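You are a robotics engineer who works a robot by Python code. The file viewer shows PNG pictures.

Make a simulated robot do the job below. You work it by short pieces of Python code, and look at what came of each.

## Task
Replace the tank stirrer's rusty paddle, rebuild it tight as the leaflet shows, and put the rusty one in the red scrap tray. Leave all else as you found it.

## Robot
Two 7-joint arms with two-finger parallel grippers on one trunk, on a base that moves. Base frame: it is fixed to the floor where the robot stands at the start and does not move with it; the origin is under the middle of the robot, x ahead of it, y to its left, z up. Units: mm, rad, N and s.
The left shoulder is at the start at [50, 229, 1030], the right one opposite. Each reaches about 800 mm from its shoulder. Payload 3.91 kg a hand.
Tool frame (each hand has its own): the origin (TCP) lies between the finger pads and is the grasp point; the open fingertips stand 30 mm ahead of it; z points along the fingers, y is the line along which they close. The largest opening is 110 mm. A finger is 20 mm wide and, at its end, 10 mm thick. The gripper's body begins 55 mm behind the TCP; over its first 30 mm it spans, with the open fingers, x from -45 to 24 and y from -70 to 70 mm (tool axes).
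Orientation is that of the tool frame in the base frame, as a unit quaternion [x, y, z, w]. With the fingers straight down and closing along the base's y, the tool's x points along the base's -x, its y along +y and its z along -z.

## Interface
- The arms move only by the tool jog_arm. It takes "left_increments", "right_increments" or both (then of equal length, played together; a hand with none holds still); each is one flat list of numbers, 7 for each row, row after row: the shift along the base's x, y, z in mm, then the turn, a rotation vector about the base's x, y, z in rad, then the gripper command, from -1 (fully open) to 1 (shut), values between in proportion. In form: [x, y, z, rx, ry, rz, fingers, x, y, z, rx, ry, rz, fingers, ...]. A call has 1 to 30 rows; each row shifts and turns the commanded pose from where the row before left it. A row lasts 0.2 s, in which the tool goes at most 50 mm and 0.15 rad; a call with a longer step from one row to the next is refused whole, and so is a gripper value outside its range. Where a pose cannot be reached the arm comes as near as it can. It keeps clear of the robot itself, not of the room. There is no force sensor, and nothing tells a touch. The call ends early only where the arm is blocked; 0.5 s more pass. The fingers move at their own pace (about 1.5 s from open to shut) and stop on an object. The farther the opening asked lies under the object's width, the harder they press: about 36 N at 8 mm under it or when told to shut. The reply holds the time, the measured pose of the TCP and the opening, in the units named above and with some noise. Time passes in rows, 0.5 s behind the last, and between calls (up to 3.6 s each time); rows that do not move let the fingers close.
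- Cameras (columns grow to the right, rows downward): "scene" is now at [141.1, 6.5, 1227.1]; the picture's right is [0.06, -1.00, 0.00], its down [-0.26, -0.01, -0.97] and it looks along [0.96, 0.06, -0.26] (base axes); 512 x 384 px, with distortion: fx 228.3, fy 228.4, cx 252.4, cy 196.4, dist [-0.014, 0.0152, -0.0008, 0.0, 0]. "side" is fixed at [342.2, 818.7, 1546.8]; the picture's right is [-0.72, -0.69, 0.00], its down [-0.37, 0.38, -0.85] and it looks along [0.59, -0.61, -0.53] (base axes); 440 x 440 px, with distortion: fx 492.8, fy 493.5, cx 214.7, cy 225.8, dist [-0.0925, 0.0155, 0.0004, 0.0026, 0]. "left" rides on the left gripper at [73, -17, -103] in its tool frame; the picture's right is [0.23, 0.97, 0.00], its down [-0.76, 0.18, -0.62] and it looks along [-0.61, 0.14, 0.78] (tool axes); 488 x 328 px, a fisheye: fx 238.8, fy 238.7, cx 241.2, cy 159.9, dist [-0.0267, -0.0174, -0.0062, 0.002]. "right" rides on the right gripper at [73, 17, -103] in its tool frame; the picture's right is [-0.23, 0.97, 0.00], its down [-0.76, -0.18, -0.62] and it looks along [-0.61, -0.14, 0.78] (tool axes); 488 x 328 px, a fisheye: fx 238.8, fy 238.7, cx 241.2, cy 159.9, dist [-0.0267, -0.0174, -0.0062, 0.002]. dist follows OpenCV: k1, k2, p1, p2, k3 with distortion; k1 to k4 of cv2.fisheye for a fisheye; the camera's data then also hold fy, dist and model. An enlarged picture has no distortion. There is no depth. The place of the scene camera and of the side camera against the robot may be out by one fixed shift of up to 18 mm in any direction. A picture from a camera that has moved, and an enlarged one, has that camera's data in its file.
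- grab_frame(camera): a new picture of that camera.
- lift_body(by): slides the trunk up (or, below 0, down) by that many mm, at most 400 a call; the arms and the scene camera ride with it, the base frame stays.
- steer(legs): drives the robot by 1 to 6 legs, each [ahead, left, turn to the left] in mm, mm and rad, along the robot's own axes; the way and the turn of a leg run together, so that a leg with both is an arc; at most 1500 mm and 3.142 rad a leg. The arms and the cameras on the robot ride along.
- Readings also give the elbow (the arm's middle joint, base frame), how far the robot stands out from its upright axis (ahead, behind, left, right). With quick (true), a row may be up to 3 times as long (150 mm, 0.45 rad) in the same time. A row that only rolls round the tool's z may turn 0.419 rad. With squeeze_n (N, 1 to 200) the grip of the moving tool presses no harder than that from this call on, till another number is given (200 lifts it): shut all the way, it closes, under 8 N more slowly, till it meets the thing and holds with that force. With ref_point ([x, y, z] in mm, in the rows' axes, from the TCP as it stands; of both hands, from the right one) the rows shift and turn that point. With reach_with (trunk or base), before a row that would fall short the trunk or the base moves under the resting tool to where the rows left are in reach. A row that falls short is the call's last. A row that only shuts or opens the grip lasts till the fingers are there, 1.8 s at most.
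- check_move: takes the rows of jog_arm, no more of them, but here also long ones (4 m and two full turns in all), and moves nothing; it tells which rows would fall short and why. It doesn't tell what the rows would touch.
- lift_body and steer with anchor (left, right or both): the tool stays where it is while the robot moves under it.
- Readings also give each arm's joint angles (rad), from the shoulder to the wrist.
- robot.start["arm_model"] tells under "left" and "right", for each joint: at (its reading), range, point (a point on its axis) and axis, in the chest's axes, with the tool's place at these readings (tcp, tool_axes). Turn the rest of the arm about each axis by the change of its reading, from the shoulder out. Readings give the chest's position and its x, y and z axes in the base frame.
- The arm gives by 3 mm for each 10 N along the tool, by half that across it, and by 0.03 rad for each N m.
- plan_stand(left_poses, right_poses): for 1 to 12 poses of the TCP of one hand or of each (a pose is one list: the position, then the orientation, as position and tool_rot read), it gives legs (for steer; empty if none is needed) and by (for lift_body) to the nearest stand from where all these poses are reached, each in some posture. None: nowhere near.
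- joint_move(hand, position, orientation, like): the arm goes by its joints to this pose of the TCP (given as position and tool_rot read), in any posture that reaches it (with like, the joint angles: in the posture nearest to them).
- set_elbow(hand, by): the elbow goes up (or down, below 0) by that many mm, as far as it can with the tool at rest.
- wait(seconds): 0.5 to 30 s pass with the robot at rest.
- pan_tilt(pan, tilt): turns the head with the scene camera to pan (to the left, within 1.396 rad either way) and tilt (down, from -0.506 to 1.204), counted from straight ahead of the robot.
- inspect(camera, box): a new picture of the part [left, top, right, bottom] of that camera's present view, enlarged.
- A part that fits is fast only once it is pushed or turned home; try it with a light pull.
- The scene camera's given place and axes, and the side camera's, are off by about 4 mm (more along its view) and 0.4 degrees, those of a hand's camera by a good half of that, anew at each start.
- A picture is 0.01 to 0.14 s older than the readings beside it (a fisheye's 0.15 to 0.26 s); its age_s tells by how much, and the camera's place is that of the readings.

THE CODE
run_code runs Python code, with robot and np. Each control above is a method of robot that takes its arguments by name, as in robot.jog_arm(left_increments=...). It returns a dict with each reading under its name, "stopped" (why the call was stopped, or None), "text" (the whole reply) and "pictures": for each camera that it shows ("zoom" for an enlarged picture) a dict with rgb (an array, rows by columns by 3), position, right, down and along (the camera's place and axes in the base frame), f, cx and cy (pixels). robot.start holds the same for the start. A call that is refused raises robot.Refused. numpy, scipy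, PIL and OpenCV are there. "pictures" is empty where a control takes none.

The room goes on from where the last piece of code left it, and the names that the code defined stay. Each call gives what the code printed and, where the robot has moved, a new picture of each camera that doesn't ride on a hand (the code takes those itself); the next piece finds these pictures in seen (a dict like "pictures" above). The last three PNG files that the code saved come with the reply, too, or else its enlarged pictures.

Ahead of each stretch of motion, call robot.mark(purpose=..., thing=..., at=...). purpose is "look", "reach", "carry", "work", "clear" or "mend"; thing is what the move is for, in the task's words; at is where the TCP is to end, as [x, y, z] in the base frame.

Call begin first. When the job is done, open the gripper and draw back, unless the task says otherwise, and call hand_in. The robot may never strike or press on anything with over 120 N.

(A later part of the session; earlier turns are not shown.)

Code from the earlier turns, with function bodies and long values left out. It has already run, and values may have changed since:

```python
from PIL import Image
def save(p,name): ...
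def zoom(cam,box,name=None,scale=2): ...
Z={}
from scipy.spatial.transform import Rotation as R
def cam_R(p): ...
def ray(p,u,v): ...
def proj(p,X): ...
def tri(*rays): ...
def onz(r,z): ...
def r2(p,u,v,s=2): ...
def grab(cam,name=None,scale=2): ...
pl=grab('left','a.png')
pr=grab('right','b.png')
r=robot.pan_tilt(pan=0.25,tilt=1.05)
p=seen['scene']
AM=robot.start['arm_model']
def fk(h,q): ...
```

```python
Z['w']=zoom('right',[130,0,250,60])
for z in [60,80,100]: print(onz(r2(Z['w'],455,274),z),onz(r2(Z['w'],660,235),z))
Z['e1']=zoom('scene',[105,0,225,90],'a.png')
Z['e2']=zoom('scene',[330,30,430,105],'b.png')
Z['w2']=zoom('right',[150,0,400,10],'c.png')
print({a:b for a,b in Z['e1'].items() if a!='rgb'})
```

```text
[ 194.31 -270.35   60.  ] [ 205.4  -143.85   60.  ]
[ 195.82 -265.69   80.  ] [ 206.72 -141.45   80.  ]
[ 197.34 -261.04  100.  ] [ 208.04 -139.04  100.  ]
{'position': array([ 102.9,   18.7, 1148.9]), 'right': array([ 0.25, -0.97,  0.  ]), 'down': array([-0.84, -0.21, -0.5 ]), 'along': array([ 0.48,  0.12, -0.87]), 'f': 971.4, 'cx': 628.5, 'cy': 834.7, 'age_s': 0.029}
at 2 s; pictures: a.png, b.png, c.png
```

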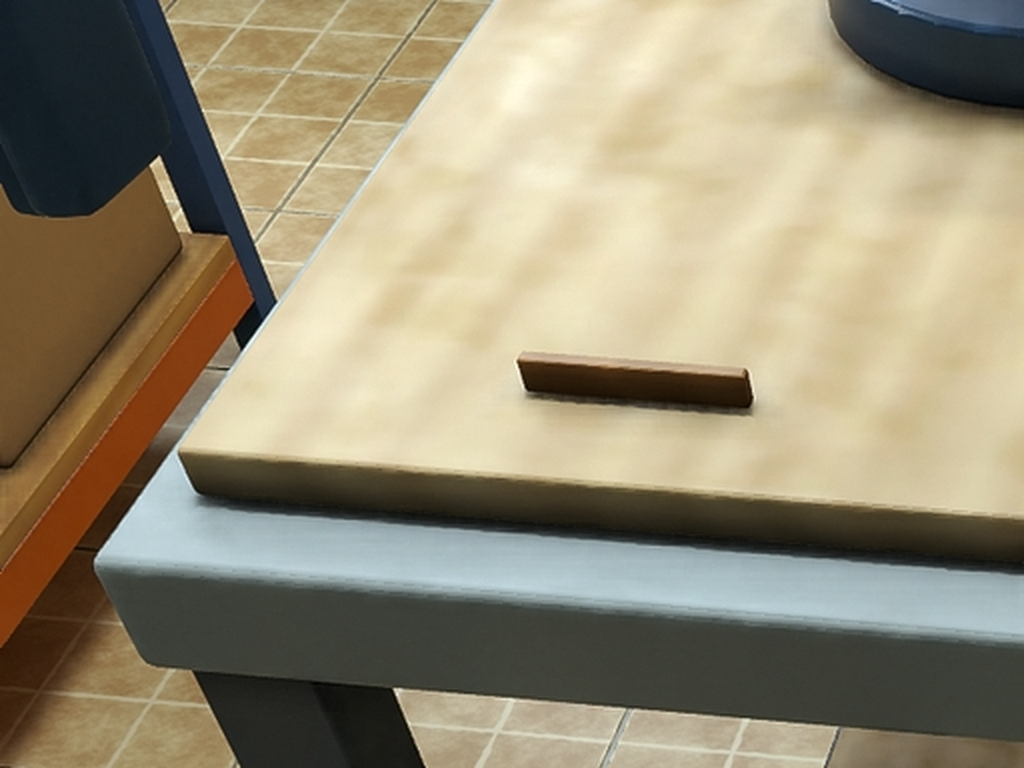

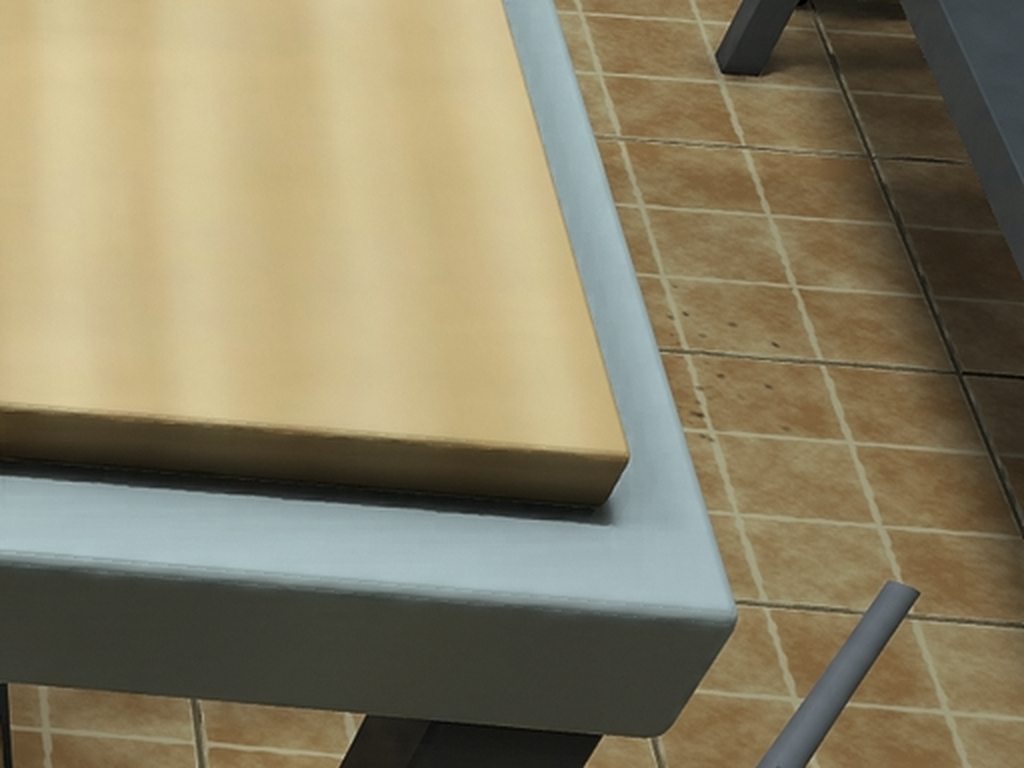

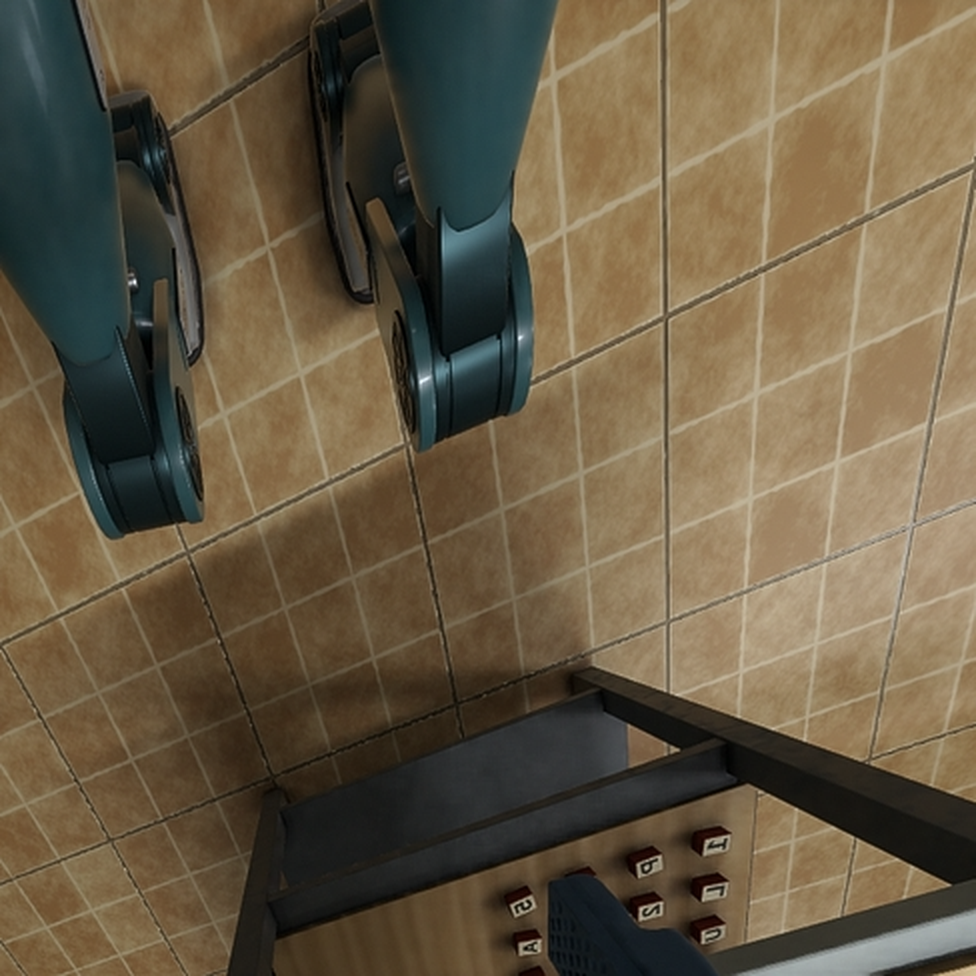

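```python
for z in [300,400,450,500]: print(z,onz(r2(Z['w2'],155,532),z),onz(r2(Z['w2'],470,430),z))
print('foot tips',onz(r2(Z['w2'],190,362),0),onz(r2(Z['w2'],362,303),0))
print('table legs',onz(r2(Z['w2'],275,788),0),onz(r2(Z['w2'],580,668),0))
a=r2(Z['e1'],179,448); b=r2(Z['s3'],98,501); c=r2(Z['e2'],628,457); d=r2(Z['s3'],945,466); e=r2(Z['d6'],830,130)
print(onz(a,890),onz(b,890),tri(a,b)); print(onz(c,890),onz(d,890),tri(c,d),tri(c,e),tri(d,e))
print('hand: board corners',onz(r2(pl,577,377),890),onz(r2(pl,80,330),890),onz(r2(pr,418,392),890),onz(r2(pr,908,250),890))
print(tri(r2(pl,577,377),r2(pr,908,250)),tri(r2(pl,80,330),r2(pr,418,392)))
print('stick',onz(r2(Z['e1'],520,354),896),onz(r2(Z['e1'],747,370),896))
```

```text
300 [ 217.16 -166.6   300.  ] [215.34 173.45 300.  ]
400 [ 224.23 -148.74  400.  ] [222.61 152.82 400.  ]
450 [ 227.76 -139.81  450.  ] [226.25 142.51 450.  ]
500 [ 231.3  -130.88  500.  ] [229.89 132.2  500.  ]
foot tips [  48.68 -112.59    0.  ] [ 50.15 112.5    0.  ]
table legs [ 579.4  -142.54    0.  ] [512.41 390.87   0.  ]
[510.04 389.2  890.  ] [530.16 398.94 890.  ] (array([585.22, 456.07, 842.18]), [1.2, 1.2])
[ 566.65 -133.25  890.  ] [ 594.71 -136.66  890.  ] (array([ 669.67, -163.65,  833.29]), [3.2, 3.2]) (array([ 591.72, -143.76,  881.89]), [5.9, 5.9]) (array([ 590.41, -135.46,  893.82]), [0.6, 0.6])
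hand: board corners [505.98 392.26 890.  ] [ 577.49 -121.27  890.  ] [ 575.13 -137.61  890.  ] [516.97 379.41 890.  ]
(array([530.42, 404.81, 868.28]), [3.2, 3.2]) (array([ 598.64, -146.93,  869.46]), [2.0, 2.0])
stick [558.55 320.97 896.  ] [565.4  264.35 896.  ]
at 2 s; pictures: none, as the robot has not moved
```

```python
AX={h:np.array([np.array(a)/np.linalg.norm(a) for a in AM[h]['axis']]) for h in AM}
PT={h:np.array(AM[h]['point']) for h in AM}; AT={h:np.array(AM[h]['at']) for h in AM}; RG={h:np.array(AM[h]['range']) for h in AM}
def rot(a,t):
    K=np.array([[0,-a[2],a[1]],[a[2],0,-a[0]],[-a[1],a[0],0]]); return np.eye(3)+np.sin(t)*K+(1-np.cos(t))*K@K
def fkj(h,q):
    Rm=np.eye(3); t=np.zeros(3); pts=np.zeros((7,3)); ax=np.zeros((7,3))
    for i in range(7):
        pts[i]=Rm@PT[h][i]+t; ax[i]=Rm@AX[h][i]
        Ri=rot(AX[h][i],q[i]-AT[h][i]); t=Rm@(PT[h][i]-Ri@PT[h][i])+t; Rm=Rm@Ri
    P=Rm@np.array(AM[h]['tcp'])+t
    J=np.vstack([np.cross(ax,P-pts).T,ax.T*300])
    return P,Rm@np.array(AM[h]['tool_axes']).T,pts,J
def ik(h,P,M,q0,it=60,center=0.15):
    q=np.array(q0,float); mid=RG[h].mean(1); half=(RG[h][:,1]-RG[h][:,0])/2
    for k in range(it):
        p,m,pts,J=fkj(h,q); e=np.r_[P-p,R.from_matrix(M@m.T).as_rotvec()*300]
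        Ji=J.T@np.linalg.inv(J@J.T+25*np.eye(6)); dq=Ji@e
        if k<it-10 and center:
            u=(q-mid)/half; u[3]*=0.5; dq+=(np.eye(7)-Ji@J)@(-center*3*u**5/half)
        s=np.abs(dq).max()
        if s>0.3: dq*=0.3/s
        q=np.clip(q+dq,RG[h][:,0],RG[h][:,1])
    p,m,pts,J=fkj(h,q); e=np.r_[P-p,R.from_matrix(M@m.T).as_rotvec()*300]
    return q,np.linalg.norm(e),pts
def ori(psi,th,up=True):
    psi=np.radians(psi);th=np.radians(th)
    z=np.array([np.cos(th)*np.cos(psi),np.cos(th)*np.sin(psi),-np.sin(th)]); x=np.array([np.sin(th)*np.cos(psi),np.sin(th)*np.sin(psi),np.cos(th)])
    if not up: x=-x
    return np.array([x,np.cross(z,x),z]).T
def margin(h,q): return np.minimum(q-RG[h][:,0],RG[h][:,1]-q).min()
rng=np.random.default_rng(0)
def sols(h,P,M,n=14):
    out=[]
    for k in range(n):
        q,e,pts=ik(h,P,M,rng.uniform(RG[h][:,0],RG[h][:,1])*0.8)
        if e<1 and not any(np.abs(q-o[0]).max()<0.5 for o in out): out.append((q,margin(h,q),pts[3]))
    return sorted(out,key=lambda o:-o[1])
H=1180
for h,psi in [('right',-2),('right',58),('left',-2),('left',-62)]:
  for z in [930,1160]:
    M=ori(psi,35); P=np.array([555,0,z-H])-20*M[:,2]
    for o in sols(h,P,M)[:3]: print(h,psi,z,o[0],round(o[1],2),o[2])
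```

```text
right -2 930 [ 0.81  0.17 -1.13  1.72 -0.08 -1.53 -1.98] 0.48 [ 278.88 -265.11 -206.88]
right -2 930 [ 0.42 -0.15 -0.66  1.72  2.68  1.39  0.66] 0.18 [ 187.55 -172.07 -272.64]
right -2 930 [ 1.5   0.21 -1.91  1.72 -2.68  1.39  1.85] 0.18 [ 355.72 -275.93  -28.69]
right -2 1160 [ 2.05  0.25 -1.77  1.76 -2.1   1.4   1.63] 0.61 [ 322.98 -286.37  136.69]
right -2 1160 [ 1.84  0.27 -1.55  1.76  0.89 -1.57 -1.63] 0.44 [ 343.06 -291.31   82.01]
right -2 1160 [ 0.93 -0.34 -0.5   1.76  2.78  1.89  0.42] 0.06 [ 291.92 -116.08 -158.79]
right 58 930 [ 1.01  0.58 -1.22  1.66 -1.98  0.67 -0.06] 0.85 [ 280.99 -384.42 -137.77]
right 58 930 [ 1.41  0.61 -1.76  1.66 -1.9   0.35  0.19] 0.81 [ 310.69 -391.17  -47.28]
right 58 930 [ 0.5   0.08 -0.34  1.66  0.78 -1.27  2.6 ] 0.4 [ 214.15 -246.7  -263.12]
right 58 1160 [ 1.38  0.53 -0.98  1.69 -1.76  1.12  0.07] 0.82 [ 323.4  -370.34  -42.07]
right 58 1160 [ 1.85  0.64 -1.62  1.69 -1.4   0.7   0.08] 0.82 [ 301.57 -397.19   70.11]
right 58 1160 [ 2.22  0.54 -2.14  1.69  2.28 -0.39  2.94] 0.06 [ 275.16 -372.53  158.73]
left -2 930 [ 1.39  0.28 -1.79  1.75  0.36 -1.37 -1.44] 0.64 [347.7  296.02 -58.49]
left -2 930 [ 0.81  0.22 -1.13  1.75 -0.03 -1.47 -2.02] 0.54 [ 278.24  277.53 -205.15]
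left -2 930 [ 0.4  -0.13 -0.63  1.75  2.74  1.35  0.58] 0.12 [ 183.33  176.82 -275.75]
left -2 1160 [ 2.04  0.29 -1.77  1.79 -2.11  1.34  1.58] 0.66 [321.7  298.46 133.76]
left -2 1160 [ 1.82  0.3  -1.52  1.79  0.88 -1.52 -1.69] 0.48 [342.35 302.84  74.94]
left -2 1160 [ 0.91 -0.34 -0.47  1.79  2.83  1.88  0.36] 0.03 [ 290.52  118.47 -162.69]
left -62 930 [ 1.15  0.61 -1.4   1.62 -1.77  0.56 -0.18] 0.9 [ 293.74  391.13 -104.13]
left -62 930 [ 0.73  0.41 -0.77  1.62 -2.03  0.97 -0.38] 0.82 [ 253.35  341.   -206.5 ]
left -62 930 [ 1.76  0.47 -2.27  1.62  0.24  0.04 -1.66] 0.29 [331.28 354.6   40.48]
left -62 1160 [ 1.66  0.62 -1.37  1.65 -1.44  0.85 -0.04] 0.86 [311.79 394.15  27.03]
left -62 1160 [ 2.21  0.53 -2.14  1.65 -0.67  0.42 -0.44] 0.43 [277.4  372.48 155.69]
left -62 1160 [ 1.07  0.19 -0.44  1.65  1.08 -1.55  2.97] 0.04 [ 327.89  278.53 -129.84]
at 2 s; pictures: none, as the robot has not moved
```

```python
def evalstand(D,v0,H,hd=0,verbose=False):
    Rz=rot(np.array([0,0,1.]),np.radians(-hd))
    T=[('right',0,0,930,-2,35),('right',0,0,1160,-2,35),('right',0,0,975,58,35),('right',0,0,1160,58,35),('right',-4,-185,884,2,35),('right',-20,-340,884,0,35),('right',-175,-60,884,55,35),
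       ('left',0,0,950,-62,35),('left',0,0,1160,-62,35),('left',-130,90,884,-62,35),('left',110,140,884,-62,35),
       ('right',0,0,1160,90,90),('right',-175,-300,880,90,90)]
    out=[]
    for h,u,v,z,psi,th in T:
        M=Rz@ori(psi,th); P=Rz@np.array([u+D,v-v0,z-H])-20*M[:,2]
        q,e,pts=ik(h,P,M,[1.3,0.5,-1.3,1.7,-1.7,1.0,0.3],it=70)
        out.append(round(margin(h,q),2) if e<1 else -1)
        if verbose: print(h,u,v,z,psi,th,q,round(e,1),pts[3])
    return out
for D,v0,H,hd in [(555,0,1180,0),(555,50,1180,0),(555,100,1180,0),(555,100,1130,0),(555,100,1080,0),(555,100,1030,0),(555,100,1130,-10),(555,150,1130,-15)]:
    print(D,v0,H,hd,evalstand(D,v0,H,hd))
```

```text
555 0 1180 0 [np.float64(0.24), np.float64(0.63), np.float64(0.8), np.float64(0.82), -1, np.float64(0.04), np.float64(0.24), np.float64(0.87), np.float64(0.86), np.float64(0.43), np.float64(0.87), np.float64(0.26), np.float64(0.46)]
555 50 1180 0 [np.float64(0.16), np.float64(0.63), np.float64(0.77), np.float64(0.79), -1, np.float64(0.18), np.float64(0.23), np.float64(0.88), np.float64(0.88), np.float64(0.44), np.float64(0.85), np.float64(0.29), np.float64(0.51)]
555 100 1180 0 [np.float64(0.08), np.float64(0.55), np.float64(0.77), np.float64(0.78), -1, np.float64(0.32), np.float64(0.26), np.float64(0.75), np.float64(0.74), np.float64(0.47), np.float64(0.76), np.float64(0.3), np.float64(0.59)]
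555 100 1130 0 [np.float64(0.2), np.float64(0.62), np.float64(0.74), np.float64(0.85), np.float64(0.08), np.float64(0.34), np.float64(0.17), np.float64(0.76), np.float64(0.72), np.float64(0.39), np.float64(0.81), np.float64(0.21), np.float64(0.52)]
555 100 1080 0 [np.float64(0.34), np.float64(0.59), np.float64(0.73), np.float64(0.87), np.float64(0.23), np.float64(0.53), np.float64(0.1), np.float64(0.77), np.float64(0.68), np.float64(0.33), np.float64(0.84), np.float64(0.07), np.float64(0.39)]
555 100 1030 0 [np.float64(0.48), np.float64(0.56), np.float64(0.75), np.float64(0.8), np.float64(0.38), np.float64(0.58), np.float64(0.06), np.float64(0.76), np.float64(0.63), np.float64(0.3), np.float64(0.86), -1, np.float64(0.27)]
555 100 1130 -10 [np.float64(0.25), np.float64(0.72), np.float64(0.92), np.float64(0.94), np.float64(0.13), np.float64(0.48), np.float64(0.29), np.float64(0.77), np.float64(0.87), np.float64(0.24), np.float64(1.12), np.float64(0.06), np.float64(0.53)]
555 150 1130 -15 [np.float64(0.22), np.float64(0.78), np.float64(0.95), np.float64(0.9), np.float64(0.26), np.float64(0.73), np.float64(0.42), np.float64(0.68), np.float64(0.88), np.float64(0.24), np.float64(1.14), -1, np.float64(0.54)]
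at 2 s; pictures: none, as the robot has not moved
```

```python
TH=0.121; EU=np.array([np.cos(TH),np.sin(TH),0]); EV=np.array([-np.sin(TH),np.cos(TH),0]); EZ=np.array([0,0,1.])
S=np.array([825.,260,0])
goal=S-570*EU+70*EV; print(goal)
def leg(cur,goal,hd):
    th=hd-cur[2]; d=rot(EZ,-cur[2])[:2,:2]@(np.array(goal[:2])-np.array(cur[:2]))
    if abs(th)<1e-4: return [float(d[0]),float(d[1]),0.]
    V=np.array([[np.sin(th),-(1-np.cos(th))],[1-np.cos(th),np.sin(th)]])/th
    a=np.linalg.solve(V,d); return [float(a[0]),float(a[1]),float(th)]
robot.mark(purpose='reach',thing='tank stirrer',at=[602,280,1240])
r=robot.lift_body(by=160)
L=leg(r['robot x, y, heading'],goal,TH); print(L)
r=robot.steer(legs=[L]); print(r['stopped'])
r=robot.pan_tilt(pan=-0.1,tilt=0.62)
print(r['text']); ST=r
```

```text
[250.72 260.69   0.  ]
[267.36706269555896, 245.1427739374557, 0.118]
stopped in leg 1: the robot was blocked (the scanner: something stands in the base's way); the commanded pose is now the measured one
time_s: 12.3
left_position: [515.2, 527.2, 1229.7]
left_tool_rot: [-0.054, 0.999, 0.0, 0.0]
left_width: 109.7
left_joint angles: [-0.222, 2.194, 0.773, 2.03, -0.812, 1.674, -2.325]
left_elbow: [278.5, 709.8, 1371.8]
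right_position: [577.0, 240.5, 1241.7]
right_tool_rot: [-0.055, 0.999, -0.001, 0.0]
right_width: 110.0
right_joint angles: [1.934, 0.281, -1.189, 1.681, -1.134, 1.983, -1.581]
right_elbow: [585.0, -28.0, 1304.9]
trunk travel left (down, up): [-410.0, 93.0]
robot x, y, heading: [222.8, 228.4, 0.107]
stands out: [405.0, 295.0, 546.0, 361.0]
chest position: [226.0, 228.4, 1190.3]
chest axes: [[0.9941, 0.108, 0.0], [-0.108, 0.9941, 0.0], [0.0, 0.0, 1.0]]
head pan, tilt: [-0.099, 0.621]
at 12 s; pictures: scene, side
```

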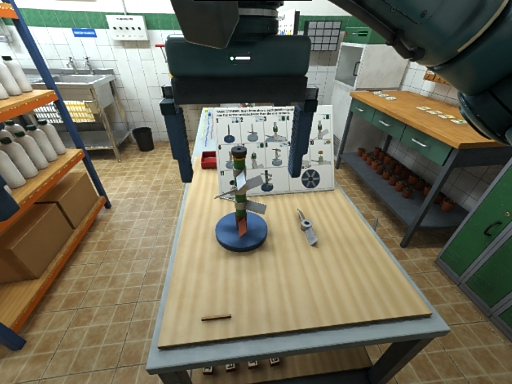

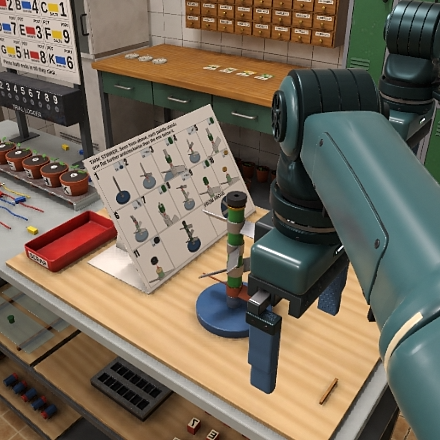

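```python
for D,v0,H,hd in [(598,41,1190,-1),(598,41,1280,-1),(598,41,1130,-1),(598,41,1080,-1),(598,110,1230,-1),(598,110,1130,-1),(598,110,1080,-1)]:
    print(D,v0,H,hd,[float(x) for x in evalstand(D,v0,H,hd)])
evalstand(598,41,1250,-1,True)
Z['f1']=zoom('scene',[200,135,285,200],'a.png')
Z['f2']=zoom('scene',[200,190,285,255],'b.png')
Z['f3']=zoom('scene',[270,160,350,250],'c.png')
```

```text
598 41 1190 -1 [0.18, 0.7, 1.01, 1.0, -1.0, 0.2, 0.4, 0.85, 0.85, 0.59, 0.43, 0.16, 0.63]
598 41 1280 -1 [0.02, 0.49, 0.95, 0.96, -1.0, 0.19, 0.63, 0.78, 0.88, 0.82, -1.0, 0.37, 0.79]
598 41 1130 -1 [0.31, 0.68, 0.96, 0.97, 0.07, 0.29, 0.29, 0.87, 0.82, 0.49, 0.66, -1.0, 0.52]
598 41 1080 -1 [0.42, 0.66, 0.96, 0.91, 0.21, 0.42, 0.22, 0.88, 0.78, 0.43, 0.75, -1.0, 0.44]
598 110 1230 -1 [0.01, 0.55, 1.05, 0.97, -1.0, 0.43, 0.53, 0.65, 0.69, 0.6, -1.0, 0.32, 0.72]
598 110 1130 -1 [0.23, 0.69, 0.96, 0.93, 0.16, 0.52, 0.33, 0.69, 0.64, 0.54, 0.64, -1.0, 0.52]
598 110 1080 -1 [0.35, 0.67, 0.95, 0.85, 0.29, 0.65, 0.26, 0.69, 0.6, 0.48, 0.69, -1.0, 0.41]
right 0 0 930 -2 35 [ 1.41  0.23 -2.01  1.51 -2.79  1.15  1.88] 0.0 [ 350.64 -281.6   -57.8 ]
right 0 0 1160 -2 35 [ 1.86  0.33 -1.82  1.72 -2.3   1.28  1.6 ] 0.0 [ 338.4  -310.37   81.83]
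right 0 0 975 58 35 [ 1.07  0.57 -1.3   1.42 -1.64  0.57 -0.41] 0.0 [ 290.47 -381.21 -124.49]
right 0 0 1160 58 35 [ 1.41  0.62 -1.24  1.55 -1.56  0.85 -0.18] 0.0 [ 311.05 -393.59  -35.44]
right -4 -185 884 2 35 [ 0.7   0.74 -1.16  1.63 -2.86  0.82  1.2 ] 72.8 [ 211.71 -424.94 -178.74]
right -20 -340 884 0 35 [ 0.2   0.7  -0.28  1.56 -2.69  0.64  0.33] 0.0 [ 116.35 -423.78 -232.71]
right -175 -60 884 55 35 [ 0.31  0.86 -0.9   1.97 -2.2   0.51 -0.21] 0.0 [ 126.94 -454.47 -199.33]
left 0 0 950 -62 35 [ 1.08  0.41 -1.36  1.3  -1.68  0.52 -0.4 ] 0.0 [ 309.12  334.41 -135.21]
left 0 0 1160 -62 35 [ 1.45  0.47 -1.29  1.47 -1.6   0.82 -0.12] 0.0 [333.73 352.26 -29.03]
left -130 90 884 -62 35 [ 0.66  0.79 -1.21  1.78 -2.    0.44 -0.29] 0.0 [ 198.6   435.1  -178.82]
left 110 140 884 -62 35 [ 1.04  0.21 -0.96  0.4  -1.19  0.89 -1.46] 22.8 [ 320.43  276.36 -145.48]
right 0 0 1160 90 90 [ 1.84 -0.06 -1.74  0.59 -1.27  1.69 -0.95] 0.0 [ 348.47 -191.97   77.71]
right -175 -300 880 90 90 [ 1.13  1.1  -1.52  1.74 -1.83  1.27 -0.92] 0.0 [ 193.93 -496.17  -66.32]
at 12 s; pictures: a.png, b.png, c.png
```

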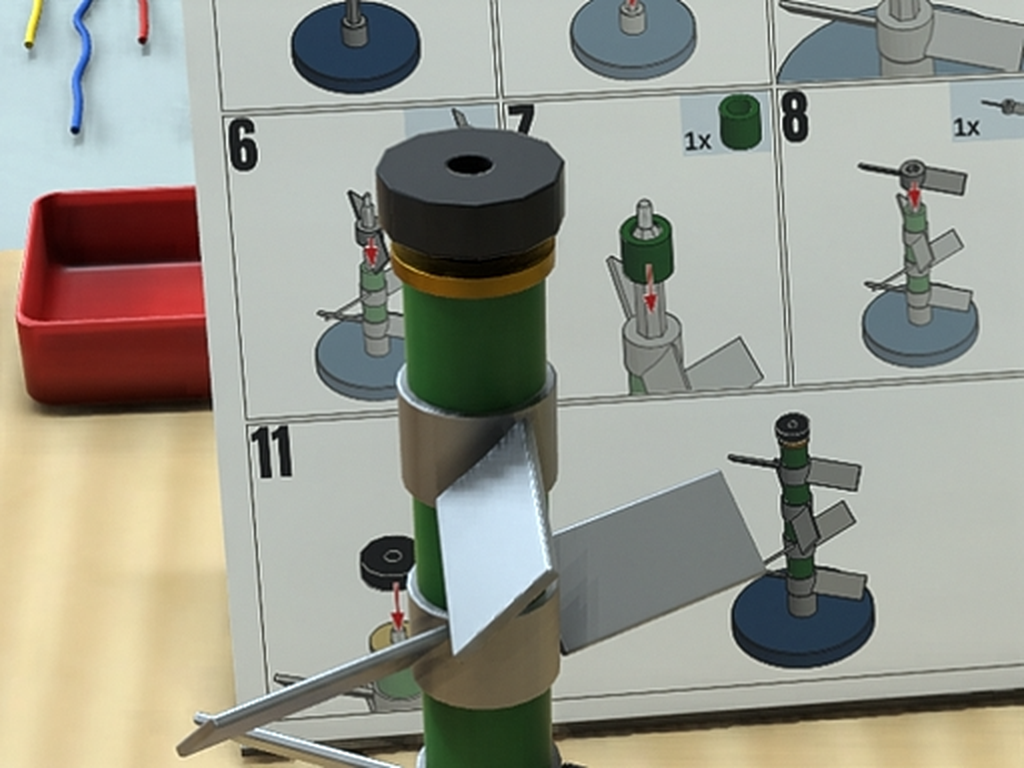

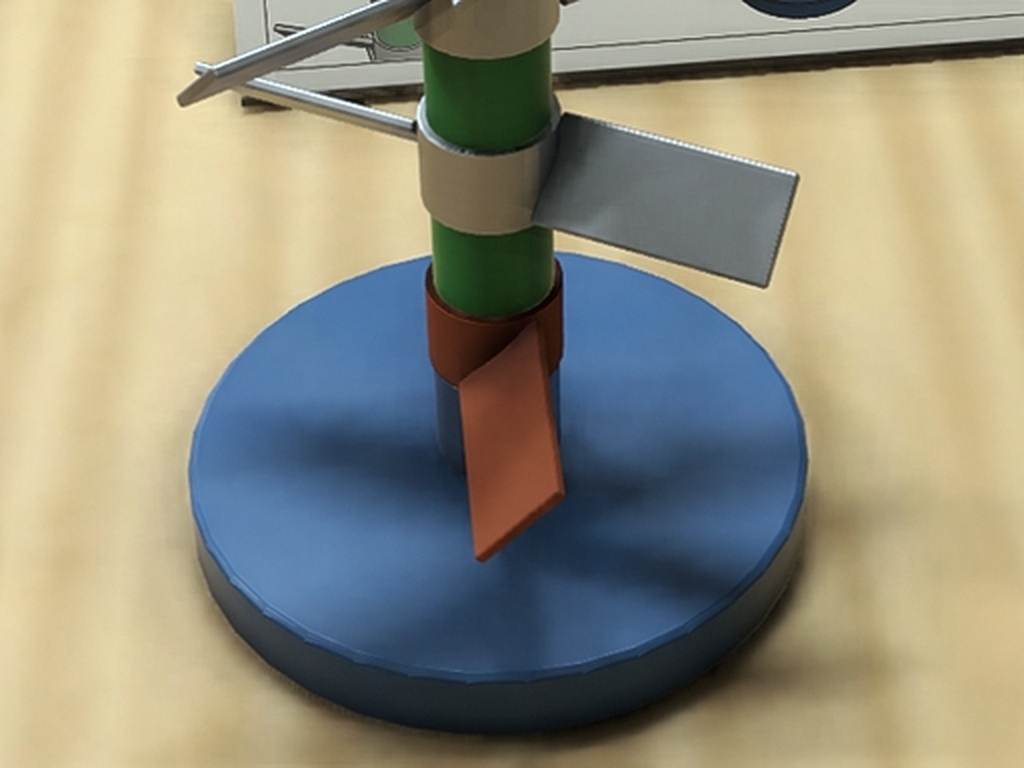

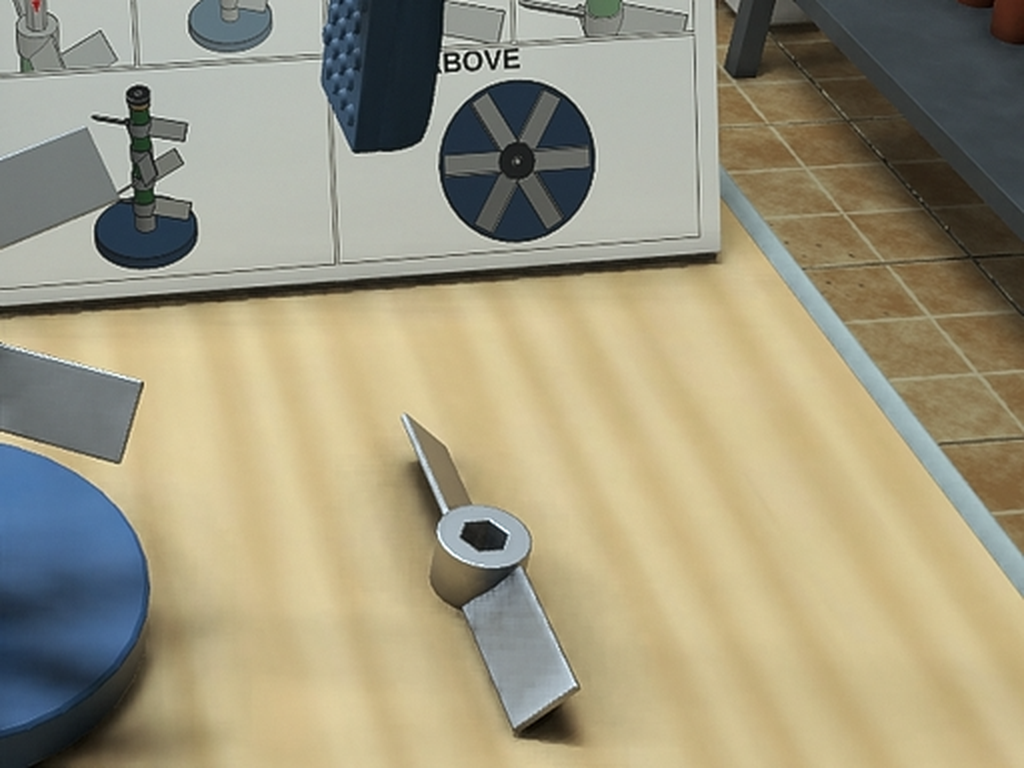

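```python
obs={'nut':[('f1',469,163),('s1',404,104),('d1',431,161)],
'p4l':[('f1',455,652),('s1',317,436),('d1',742,657)],'p4h':[('f1',553,572),('s1',388,358),('d1',804,519)],
'p3fh':[('f1',721,473),('s1',682,444)],'p3fl':[('f1',766,567),('s1',711,520)],
'p3nh':[('f1',215,720),('s1',153,531),('d2',435,160)],'p3nl':[('f1',181,752),('s1',143,589),('d2',330,238)],
'p2h':[('f2',797,176),('s2',688,122),('d2',737,30)],'p2l':[('f2',766,286),('s2',648,209),('d2',774,158)],
'p1l':[('f2',481,560),('s2',370,442),('d2',698,600)],'p1h':[('f2',563,495),('s2',436,376),('d2',755,472)],
'sph':[('f3',483,535),('d5',313,287)],'spl':[('f3',517,730),('d5',632,548)],'spu':[('f3',578,688),('d5',688,413)]}
for k,o in obs.items(): print(k,*tri(*[r2(Z[a],u,v) for a,u,v in o]))
print(Z['f1']['position'])
```

```text
nut [ 824.12  263.52 1145.45] [3.1, 1.1, 2.8]
p4l [ 754.87  263.75 1081.18] [2.7, 2.0, 1.8]
p4h [ 756.5   246.49 1098.28] [2.7, 1.4, 2.4]
p3fh [ 873.83  215.24 1049.57] [1.6, 1.6]
p3fl [ 862.42  205.35 1032.26] [1.4, 1.4]
p3nh [ 775.96  312.97 1051.8 ] [1.7, 1.1, 0.9]
p3nl [ 789.52  323.17 1034.07] [1.5, 0.9, 1.1]
p2h [ 803.16  197.99 1005.29] [3.0, 2.0, 1.7]
p2l [787.89 204.64 988.01] [2.8, 1.9, 1.3]
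p1l [754.48 264.02 940.79] [2.3, 1.9, 0.9]
p1h [756.27 246.98 957.82] [2.1, 1.5, 1.0]
sph [834.55  84.72 919.73] [1.1, 1.1]
spl [766.07  84.71 900.79] [0.0, 0.0]
spu [767.55  68.69 918.82] [0.8, 0.8]
[ 358.4  232.3 1348.3]
at 12 s; pictures: none, as the robot has not moved
```

```python
from scipy.spatial.transform import Slerp
CMD={}; GR={'left':-1.,'right':-1.}
def meas(h,r=None):
    r=r or ST; return np.array(r[h+'_position'],float),R.from_quat(r[h+'_tool_rot']).as_matrix()
def sync(hs=('left','right')):
    for h in hs: CMD[h]=meas(h)
def gw(w): return float(np.clip(1-w/55.,-1,1))
def W(p=None,M=None,w=None,v=40,om=0.13): return dict(p=p,M=M,w=w,v=v,om=om)
def path(h,wps,smooth=1.5,start=None):
    p0,M0=start or CMD[h]; g0=GR[h]; N=20
    Ps=[p0];Qs=[R.from_matrix(M0).as_quat()];Gs=[g0]
    for wp in wps:
        p1=p0 if wp['p'] is None else np.array(wp['p'],float); M1=M0 if wp['M'] is None else wp['M']; g1=g0 if wp['w'] is None else gw(wp['w'])
        rv=R.from_matrix(M1@M0.T).as_rotvec()
        n=max(1,int(np.ceil(N*max(np.linalg.norm(p1-p0)/wp['v'],np.linalg.norm(rv)/wp['om']))))
        for s in np.arange(1,n+1)/n:
            Ps.append(p0+(p1-p0)*s); q=(R.from_rotvec(rv*s)*R.from_matrix(M0)).as_quat()
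            Qs.append(q if q@Qs[-1]>0 else -q); Gs.append(g0+(g1-g0)*s)
        p0,M0,g0=p1,M1,g1
    A=np.c_[np.array(Ps),np.array(Qs),np.array(Gs)]
    k=max(1,int(smooth*N)); A=np.vstack([np.repeat(A[:1],k-1,0),A,np.repeat(A[-1:],k-1,0)])
    c=np.vstack([np.zeros(8),np.cumsum(A,0)]); A=(c[k:]-c[:-k])/k
    n=max(1,int(np.ceil((len(A)-1)/N))); idx=np.linspace(0,len(A)-1,n+1)
    A=np.array([np.interp(idx,np.arange(len(A)),A[:,j]) for j in range(8)]).T
    Rs=R.from_quat(A[:,3:7]); rows=np.c_[np.diff(A[:,:3],axis=0),(Rs[1:]*Rs[:-1].inv()).as_rotvec(),np.clip(A[1:,7],-1,1)]
    return rows
def hold(h,n,w=None):
    g=GR[h] if w is None else gw(w); return np.array([[0,0,0,0,0,0,g]]*n,float)
def show(hs=('left','right')):
    for h in hs:
        p,M=meas(h); print(h,'p',p,'err',p-CMD[h][0],'roterr',R.from_matrix(M@CMD[h][1].T).as_rotvec()*57.3,'w',ST[h+'_width'],'q',np.array(ST[h+'_joint angles']),'elb',np.array(ST[h+'_elbow']).round())
    print('t',ST['time_s'],'chest',ST['chest position'],'stopped',ST['stopped'])
def pad(L,Rr):
    if L is not None and Rr is not None:
        n=max(len(L),len(Rr))
        f=lambda A: np.vstack([A]+[[0,0,0,0,0,0,A[-1,6]]]*(n-len(A)))
        return f(L),f(Rr)
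    return L,Rr
def go(left=None,right=None,**kw):
    global ST
    left,right=pad(left,right); n=len(left if left is not None else right)
    k=int(np.ceil(n/30)); m=int(np.ceil(n/k))
    for i in range(0,n,m):
        a={}
        for h,A in (('left',left),('right',right)):
            if A is not None: a[h+'_increments']=[float(x) for x in A[i:i+m].ravel()]
        ST=robot.jog_arm(**a,**kw)
        for h,A in (('left',left),('right',right)):
            if A is not None:
                p,M=CMD[h]
                for row in A[i:i+m]: p=p+row[:3]; M=R.from_rotvec(row[3:6]).as_matrix()@M
                CMD[h]=(p,M); GR[h]=float(A[i:i+m][-1,6])
        if ST['stopped']:
            print('STOPPED',ST['stopped']); sync([h for h,A in (('left',left),('right',right)) if A is not None]); return False
    return True
def chk(h,wps):
    p0,M0=CMD[h]; rows=[]
    for wp in wps:
        p1=p0 if wp['p'] is None else np.array(wp['p'],float); M1=M0 if wp['M'] is None else wp['M']
        rows+=list(p1-p0)+list(R.from_matrix(M1@M0.T).as_rotvec())+[GR[h]]; p0,M0=p1,M1
    r=robot.check_move(**{h+'_increments':[float(x) for x in rows]}); print(r['text']); return r
robot.mark(purpose='reach',thing='stirrer nut',at=[823,262,1195])
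ST=robot.lift_body(by=65); sync(); show()
wps=[W([700,251,1270],ori(86,90)),W([823,262,1200],ori(-14,90)),W([823,262,1170],ori(-114,90)),W([823,262,1145],ori(-114,90))]+[W(None,ori(a,90)) for a in range(-84,240,30)]
r=chk('right',wps)
```

```text
left p [ 516.4  528.  1293. ] err [0. 0. 0.] roterr [0. 0. 0.] w 109.7 q [-0.22  2.19  0.77  2.03 -0.81  1.67 -2.33] elb [ 280.  715. 1443.]
right p [ 578.6  240.2 1307.4] err [0. 0. 0.] roterr [0. 0. 0.] w 110.0 q [ 1.93  0.28 -1.19  1.68 -1.14  1.98 -1.58] elb [ 588.  -34. 1368.]
t 13.6 chest [225.9, 228.2, 1254.5] stopped None
every row is in reach
at 14 s; pictures: scene, side
```

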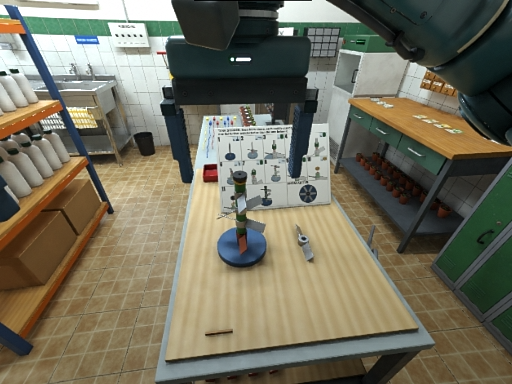

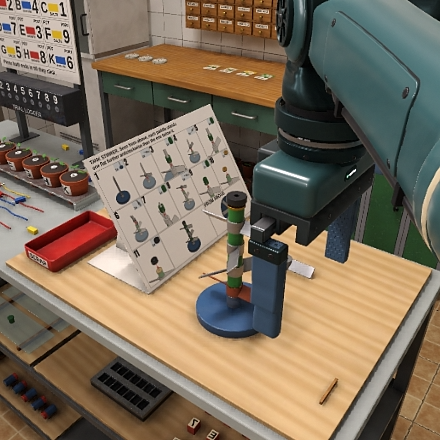

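```python
def cap(cam,X,half=22,name=None,scale=2):
    """enlarged picture round the world point X, half = half size in mm"""
    p=grab(cam); uv=proj(p,X)[0]; d=np.linalg.norm(np.array(X)-p['position']); hp=max(half/d*p['f'],p['rgb'].shape[1]/12.)
    z=zoom(cam,np.round([uv[0]-hp,uv[1]-hp,uv[0]+hp,uv[1]+hp]),name,scale)
    z['pose']={h:meas(h) for h in ('left','right')}; z['cam']=cam
    return z
NUT=np.array([824,262,1128.])
robot.mark(purpose='reach',thing='stirrer nut',at=[823,262,1145])
go(right=path('right',[W([720,253,1275],ori(106,90),85,om=0.14),W([823,262,1215],ori(26,90),65,om=0.14)]))
show(['right'])
Z['n1']=cap('right',NUT,45,'a.png')
go(right=path('right',[W([823,262,1205],ori(-44,90),om=0.14),W([823,262,1190],ori(-110,90),om=0.14)]))
show(['right'])
Z['n2']=cap('right',NUT,45,'b.png')
Z['n3']=cap('scene',NUT+[0,0,20],60,'c.png')
```

```text
right p [ 822.1  261.2 1214.3] err [-0.9 -0.8 -0.7] roterr [0.09 0.14 0.13] w 65.6 q [ 1.92 -0.1  -1.89  0.5  -1.09  1.71  0.23] elb [ 583.   86. 1353.]
t 18.5 chest [225.7, 228.0, 1254.5] stopped None
right p [ 822.9  262.7 1188.5] err [-0.1  0.7 -1.5] roterr [ 0.04 -0.25 -0.11] w 65.6 q [ 1.96 -0.09 -2.11  0.6  -0.9   1.59  2.62] elb [ 582.   80. 1362.]
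t 22.6 chest [225.7, 227.9, 1254.0] stopped None
at 23 s; pictures: scene, side, a.png, b.png, c.png
```

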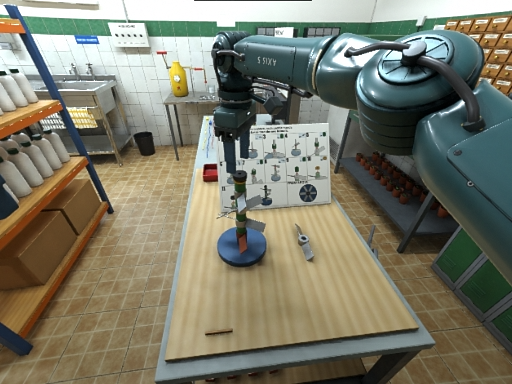

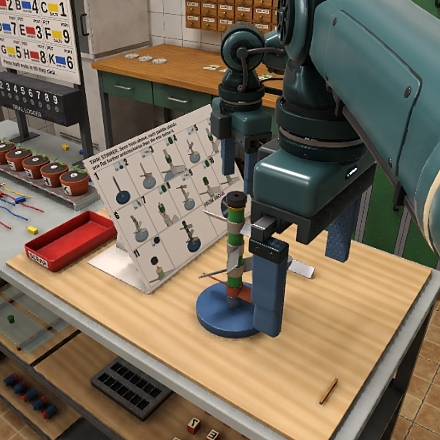

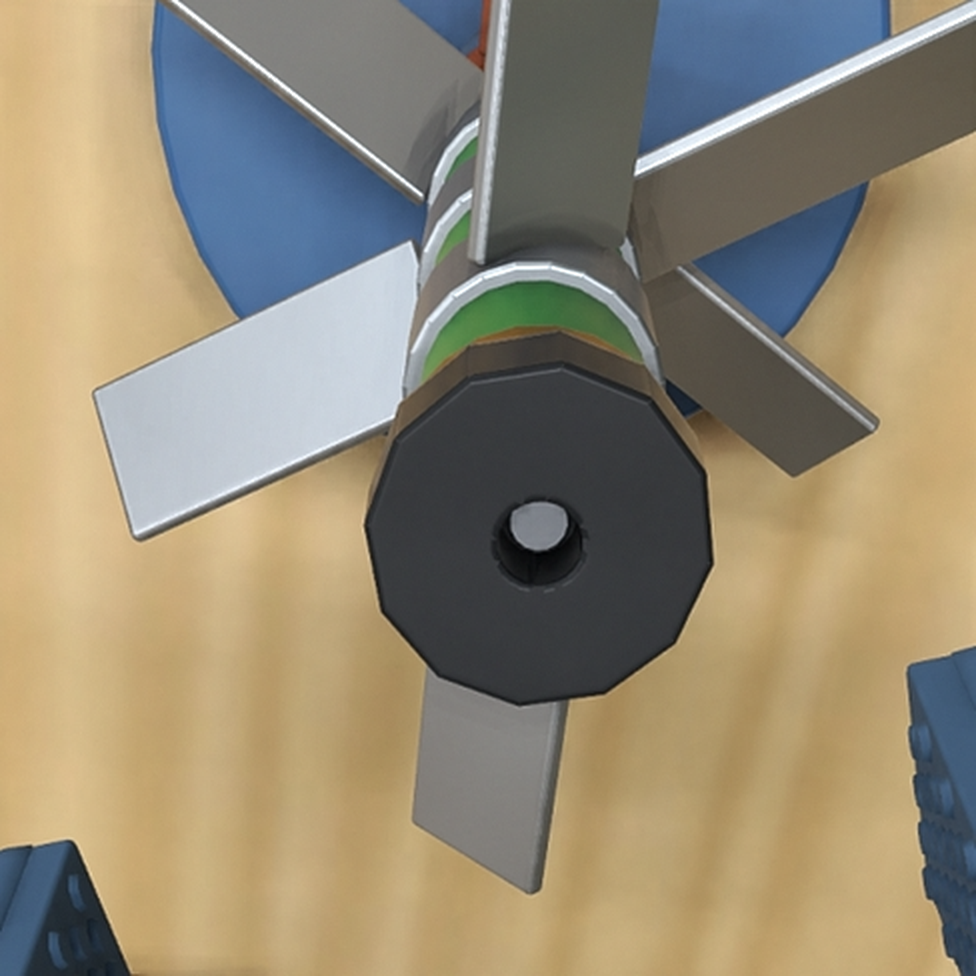

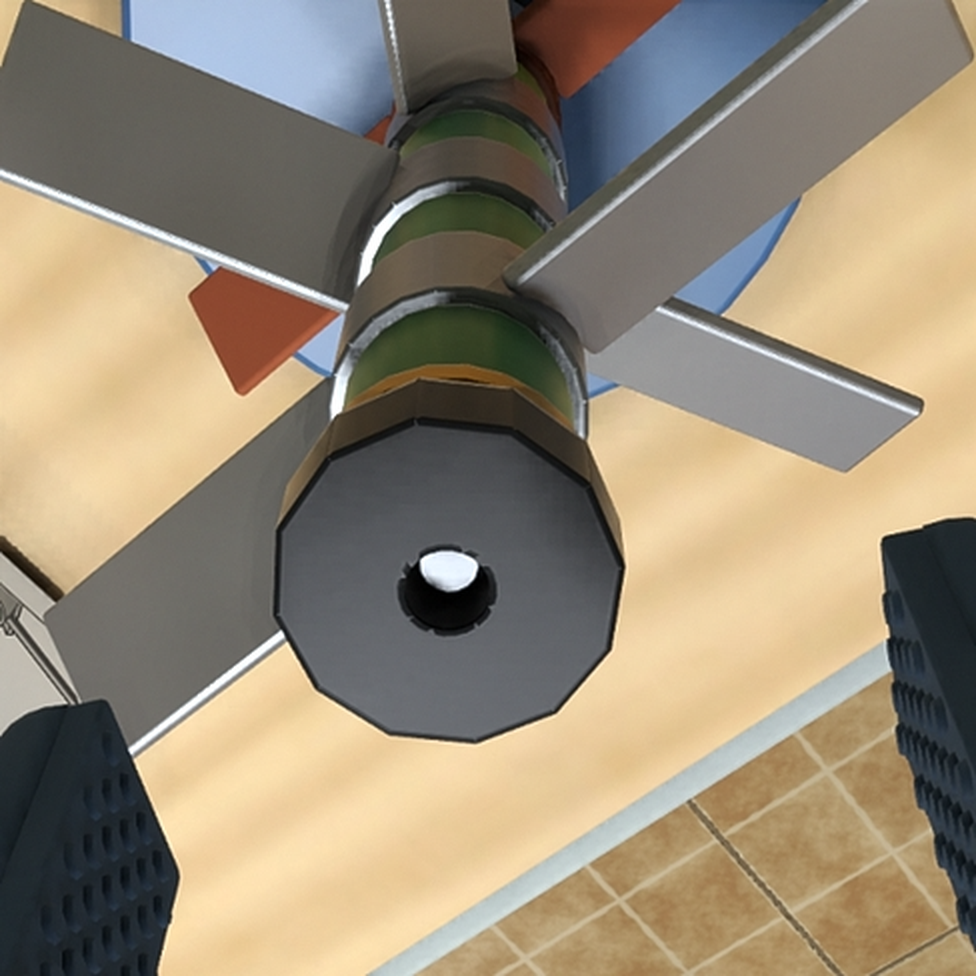

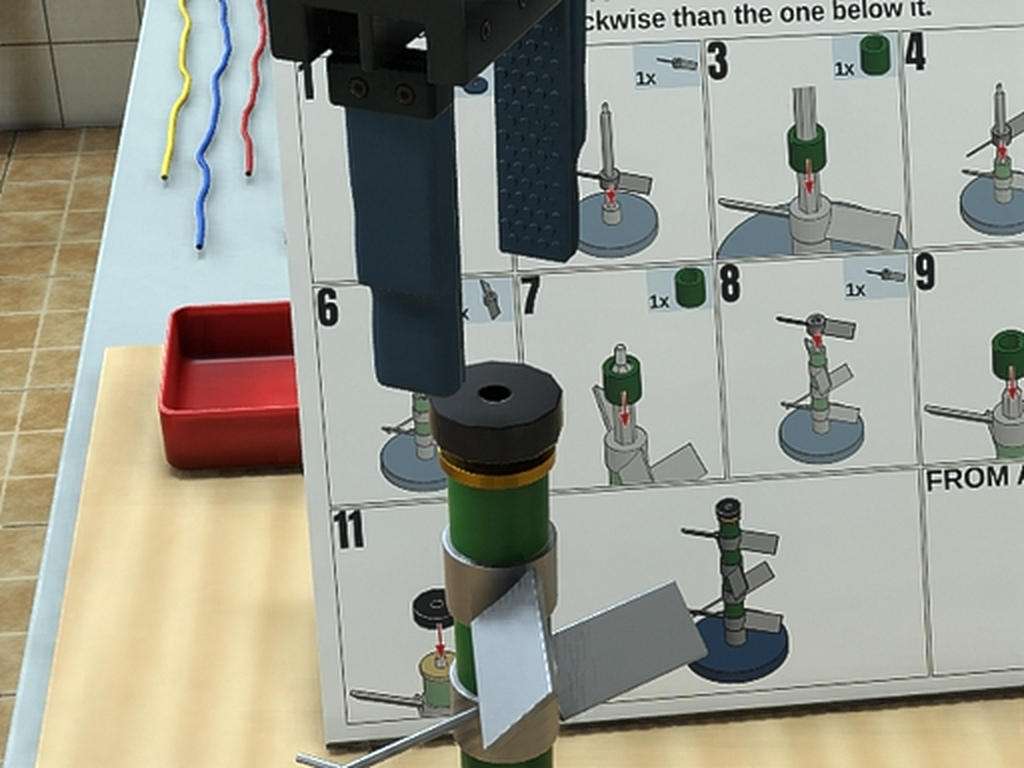

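```python
print('nut',tri(r2(Z['n1'],540,543),r2(Z['n2'],448,590)))
for k in ['n1','n2']:
    p,M=Z[k]['pose']['right']; print(k,'cam in tool',M.T@(Z[k]['position']-p), (M.T@cam_R(Z[k])).round(4))
pts={k:tri(*[r2(Z[a],u,v) for a,u,v in o])[0]+[0,0,-17] for k,o in obs.items()}
for k in pts: print(k,proj(Z['n1'],pts[k])[0]*2,proj(Z['n2'],pts[k])[0]*2)
p,M=meas('right')
Z['n2f']=cap('right',p+M@[0,0,15],55,'a.png')
Z['n2w']=cap('right',[824,262,1000],120,'b.png')
Z['n4']=cap('side',NUT+[0,0,30],70,'c.png')
```

```text
nut (array([ 828.2 ,  259.2 , 1139.61]), [1.3, 1.3])
n1 cam in tool [  73.46   17.04 -102.45] [[-0.23 -0.76 -0.61]
 [ 0.97 -0.18 -0.14]
 [ 0.   -0.62  0.78]]
n2 cam in tool [  73.73   16.6  -104.32] [[-0.23 -0.76 -0.61]
 [ 0.97 -0.18 -0.14]
 [ 0.   -0.62  0.78]]
nut [476.09 534.86] [495.42 547.24]
p4l [378.18 806.74] [994.15   6.89]
p4h [490.53 878.45] [ 950.15 -107.32]
p3fh [926.88 -25.46] [ 11.93 159.37]
p3fl [940.93  66.15] [50.01 18.54]
p3nh [ 99.77 530.97] [949.14 366.56]
p3nl [ 61.53 391.17] [875.71 425.28]
p2h [824.82 426.18] [ 368.34 -326.77]
p2l [750.32 468.26] [ 485.75 -355.66]
p1l [409.17 480.31] [ 824.04 -144.93]
p1h [489.44 520.15] [ 783.54 -225.57]
sph [1337.73  263.3 ] [-203.39 -989.81]
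spl [1165.08  542.18] [  164.17 -1337.48]
spu [1253.99  581.24] [   57.79 -1543.99]
Traceback (most recent call last):
  File "code19", line 9, in <module>
    Z['n2w']=cap('right',[824,262,1000],120,'b.png')
             ~~~^^^^^^^^^^^^^^^^^^^^^^^^^^^^^^^^^^^^
  File "code18", line 5, in cap
    z=zoom(cam,np.round([uv[0]-hp,uv[1]-hp,uv[0]+hp,uv[1]+hp]),name,scale)
  File "code2", line 3, in zoom
    r=robot.inspect(camera=cam,box=[int(b) for b in box]); p=r['pictures']['zoom']
Refused: -35 is not a number from 0 to 328
at 23 s; pictures: a.png
```

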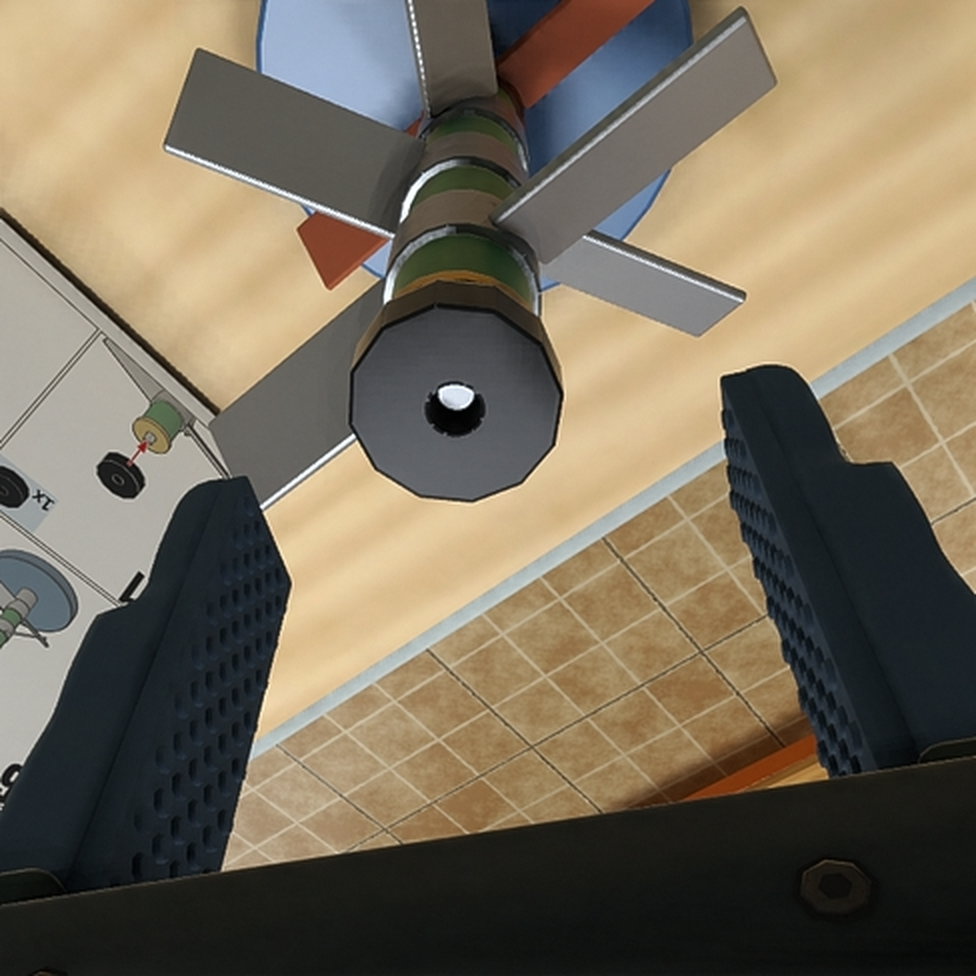

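```python
def cap(cam,X,half=22,name=None,scale=2):
    r=robot.grab_frame(camera=cam); p=r['pictures'][cam]; Hh,Ww=p['rgb'].shape[:2]
    uv=proj(p,X)[0]; d=np.linalg.norm(np.array(X)-p['position']); hp=max(half/d*p['f'],Ww/12.)
    u=np.clip(uv[0],2,Ww-2); v=np.clip(uv[1],2,Hh-2)
    hu=min(hp,u,Ww-u); hv=min(hp,v,Hh-v)
    if hu<hp and hv<hp: u=np.clip(u,hp,Ww-hp); hu=hp
    z=zoom(cam,np.round([u-hu,v-hv,u+hu,v+hv]),name,scale); z['cam']=cam
    return z
r=robot.grab_frame(camera='right'); print(r.keys(), r['text'])
for i in range(3):
    p=grab('right'); print(p['position'],p['along'].tolist())
Z['n2w']=cap('right',[824,262,1000],120,'b.png')
Z['n4']=cap('side',NUT+[0,0,30],70,'c.png')
```

```text
dict_keys(['stopped', 'text', 'taken', 'pictures']) taken
[ 781.5  199.1 1292.6] [0.3447, 0.5214, -0.7806]
[ 781.5  199.1 1292.6] [0.3447, 0.5214, -0.7806]
[ 781.5  199.1 1292.6] [0.3447, 0.5214, -0.7806]
at 23 s; pictures: b.png, c.png
```

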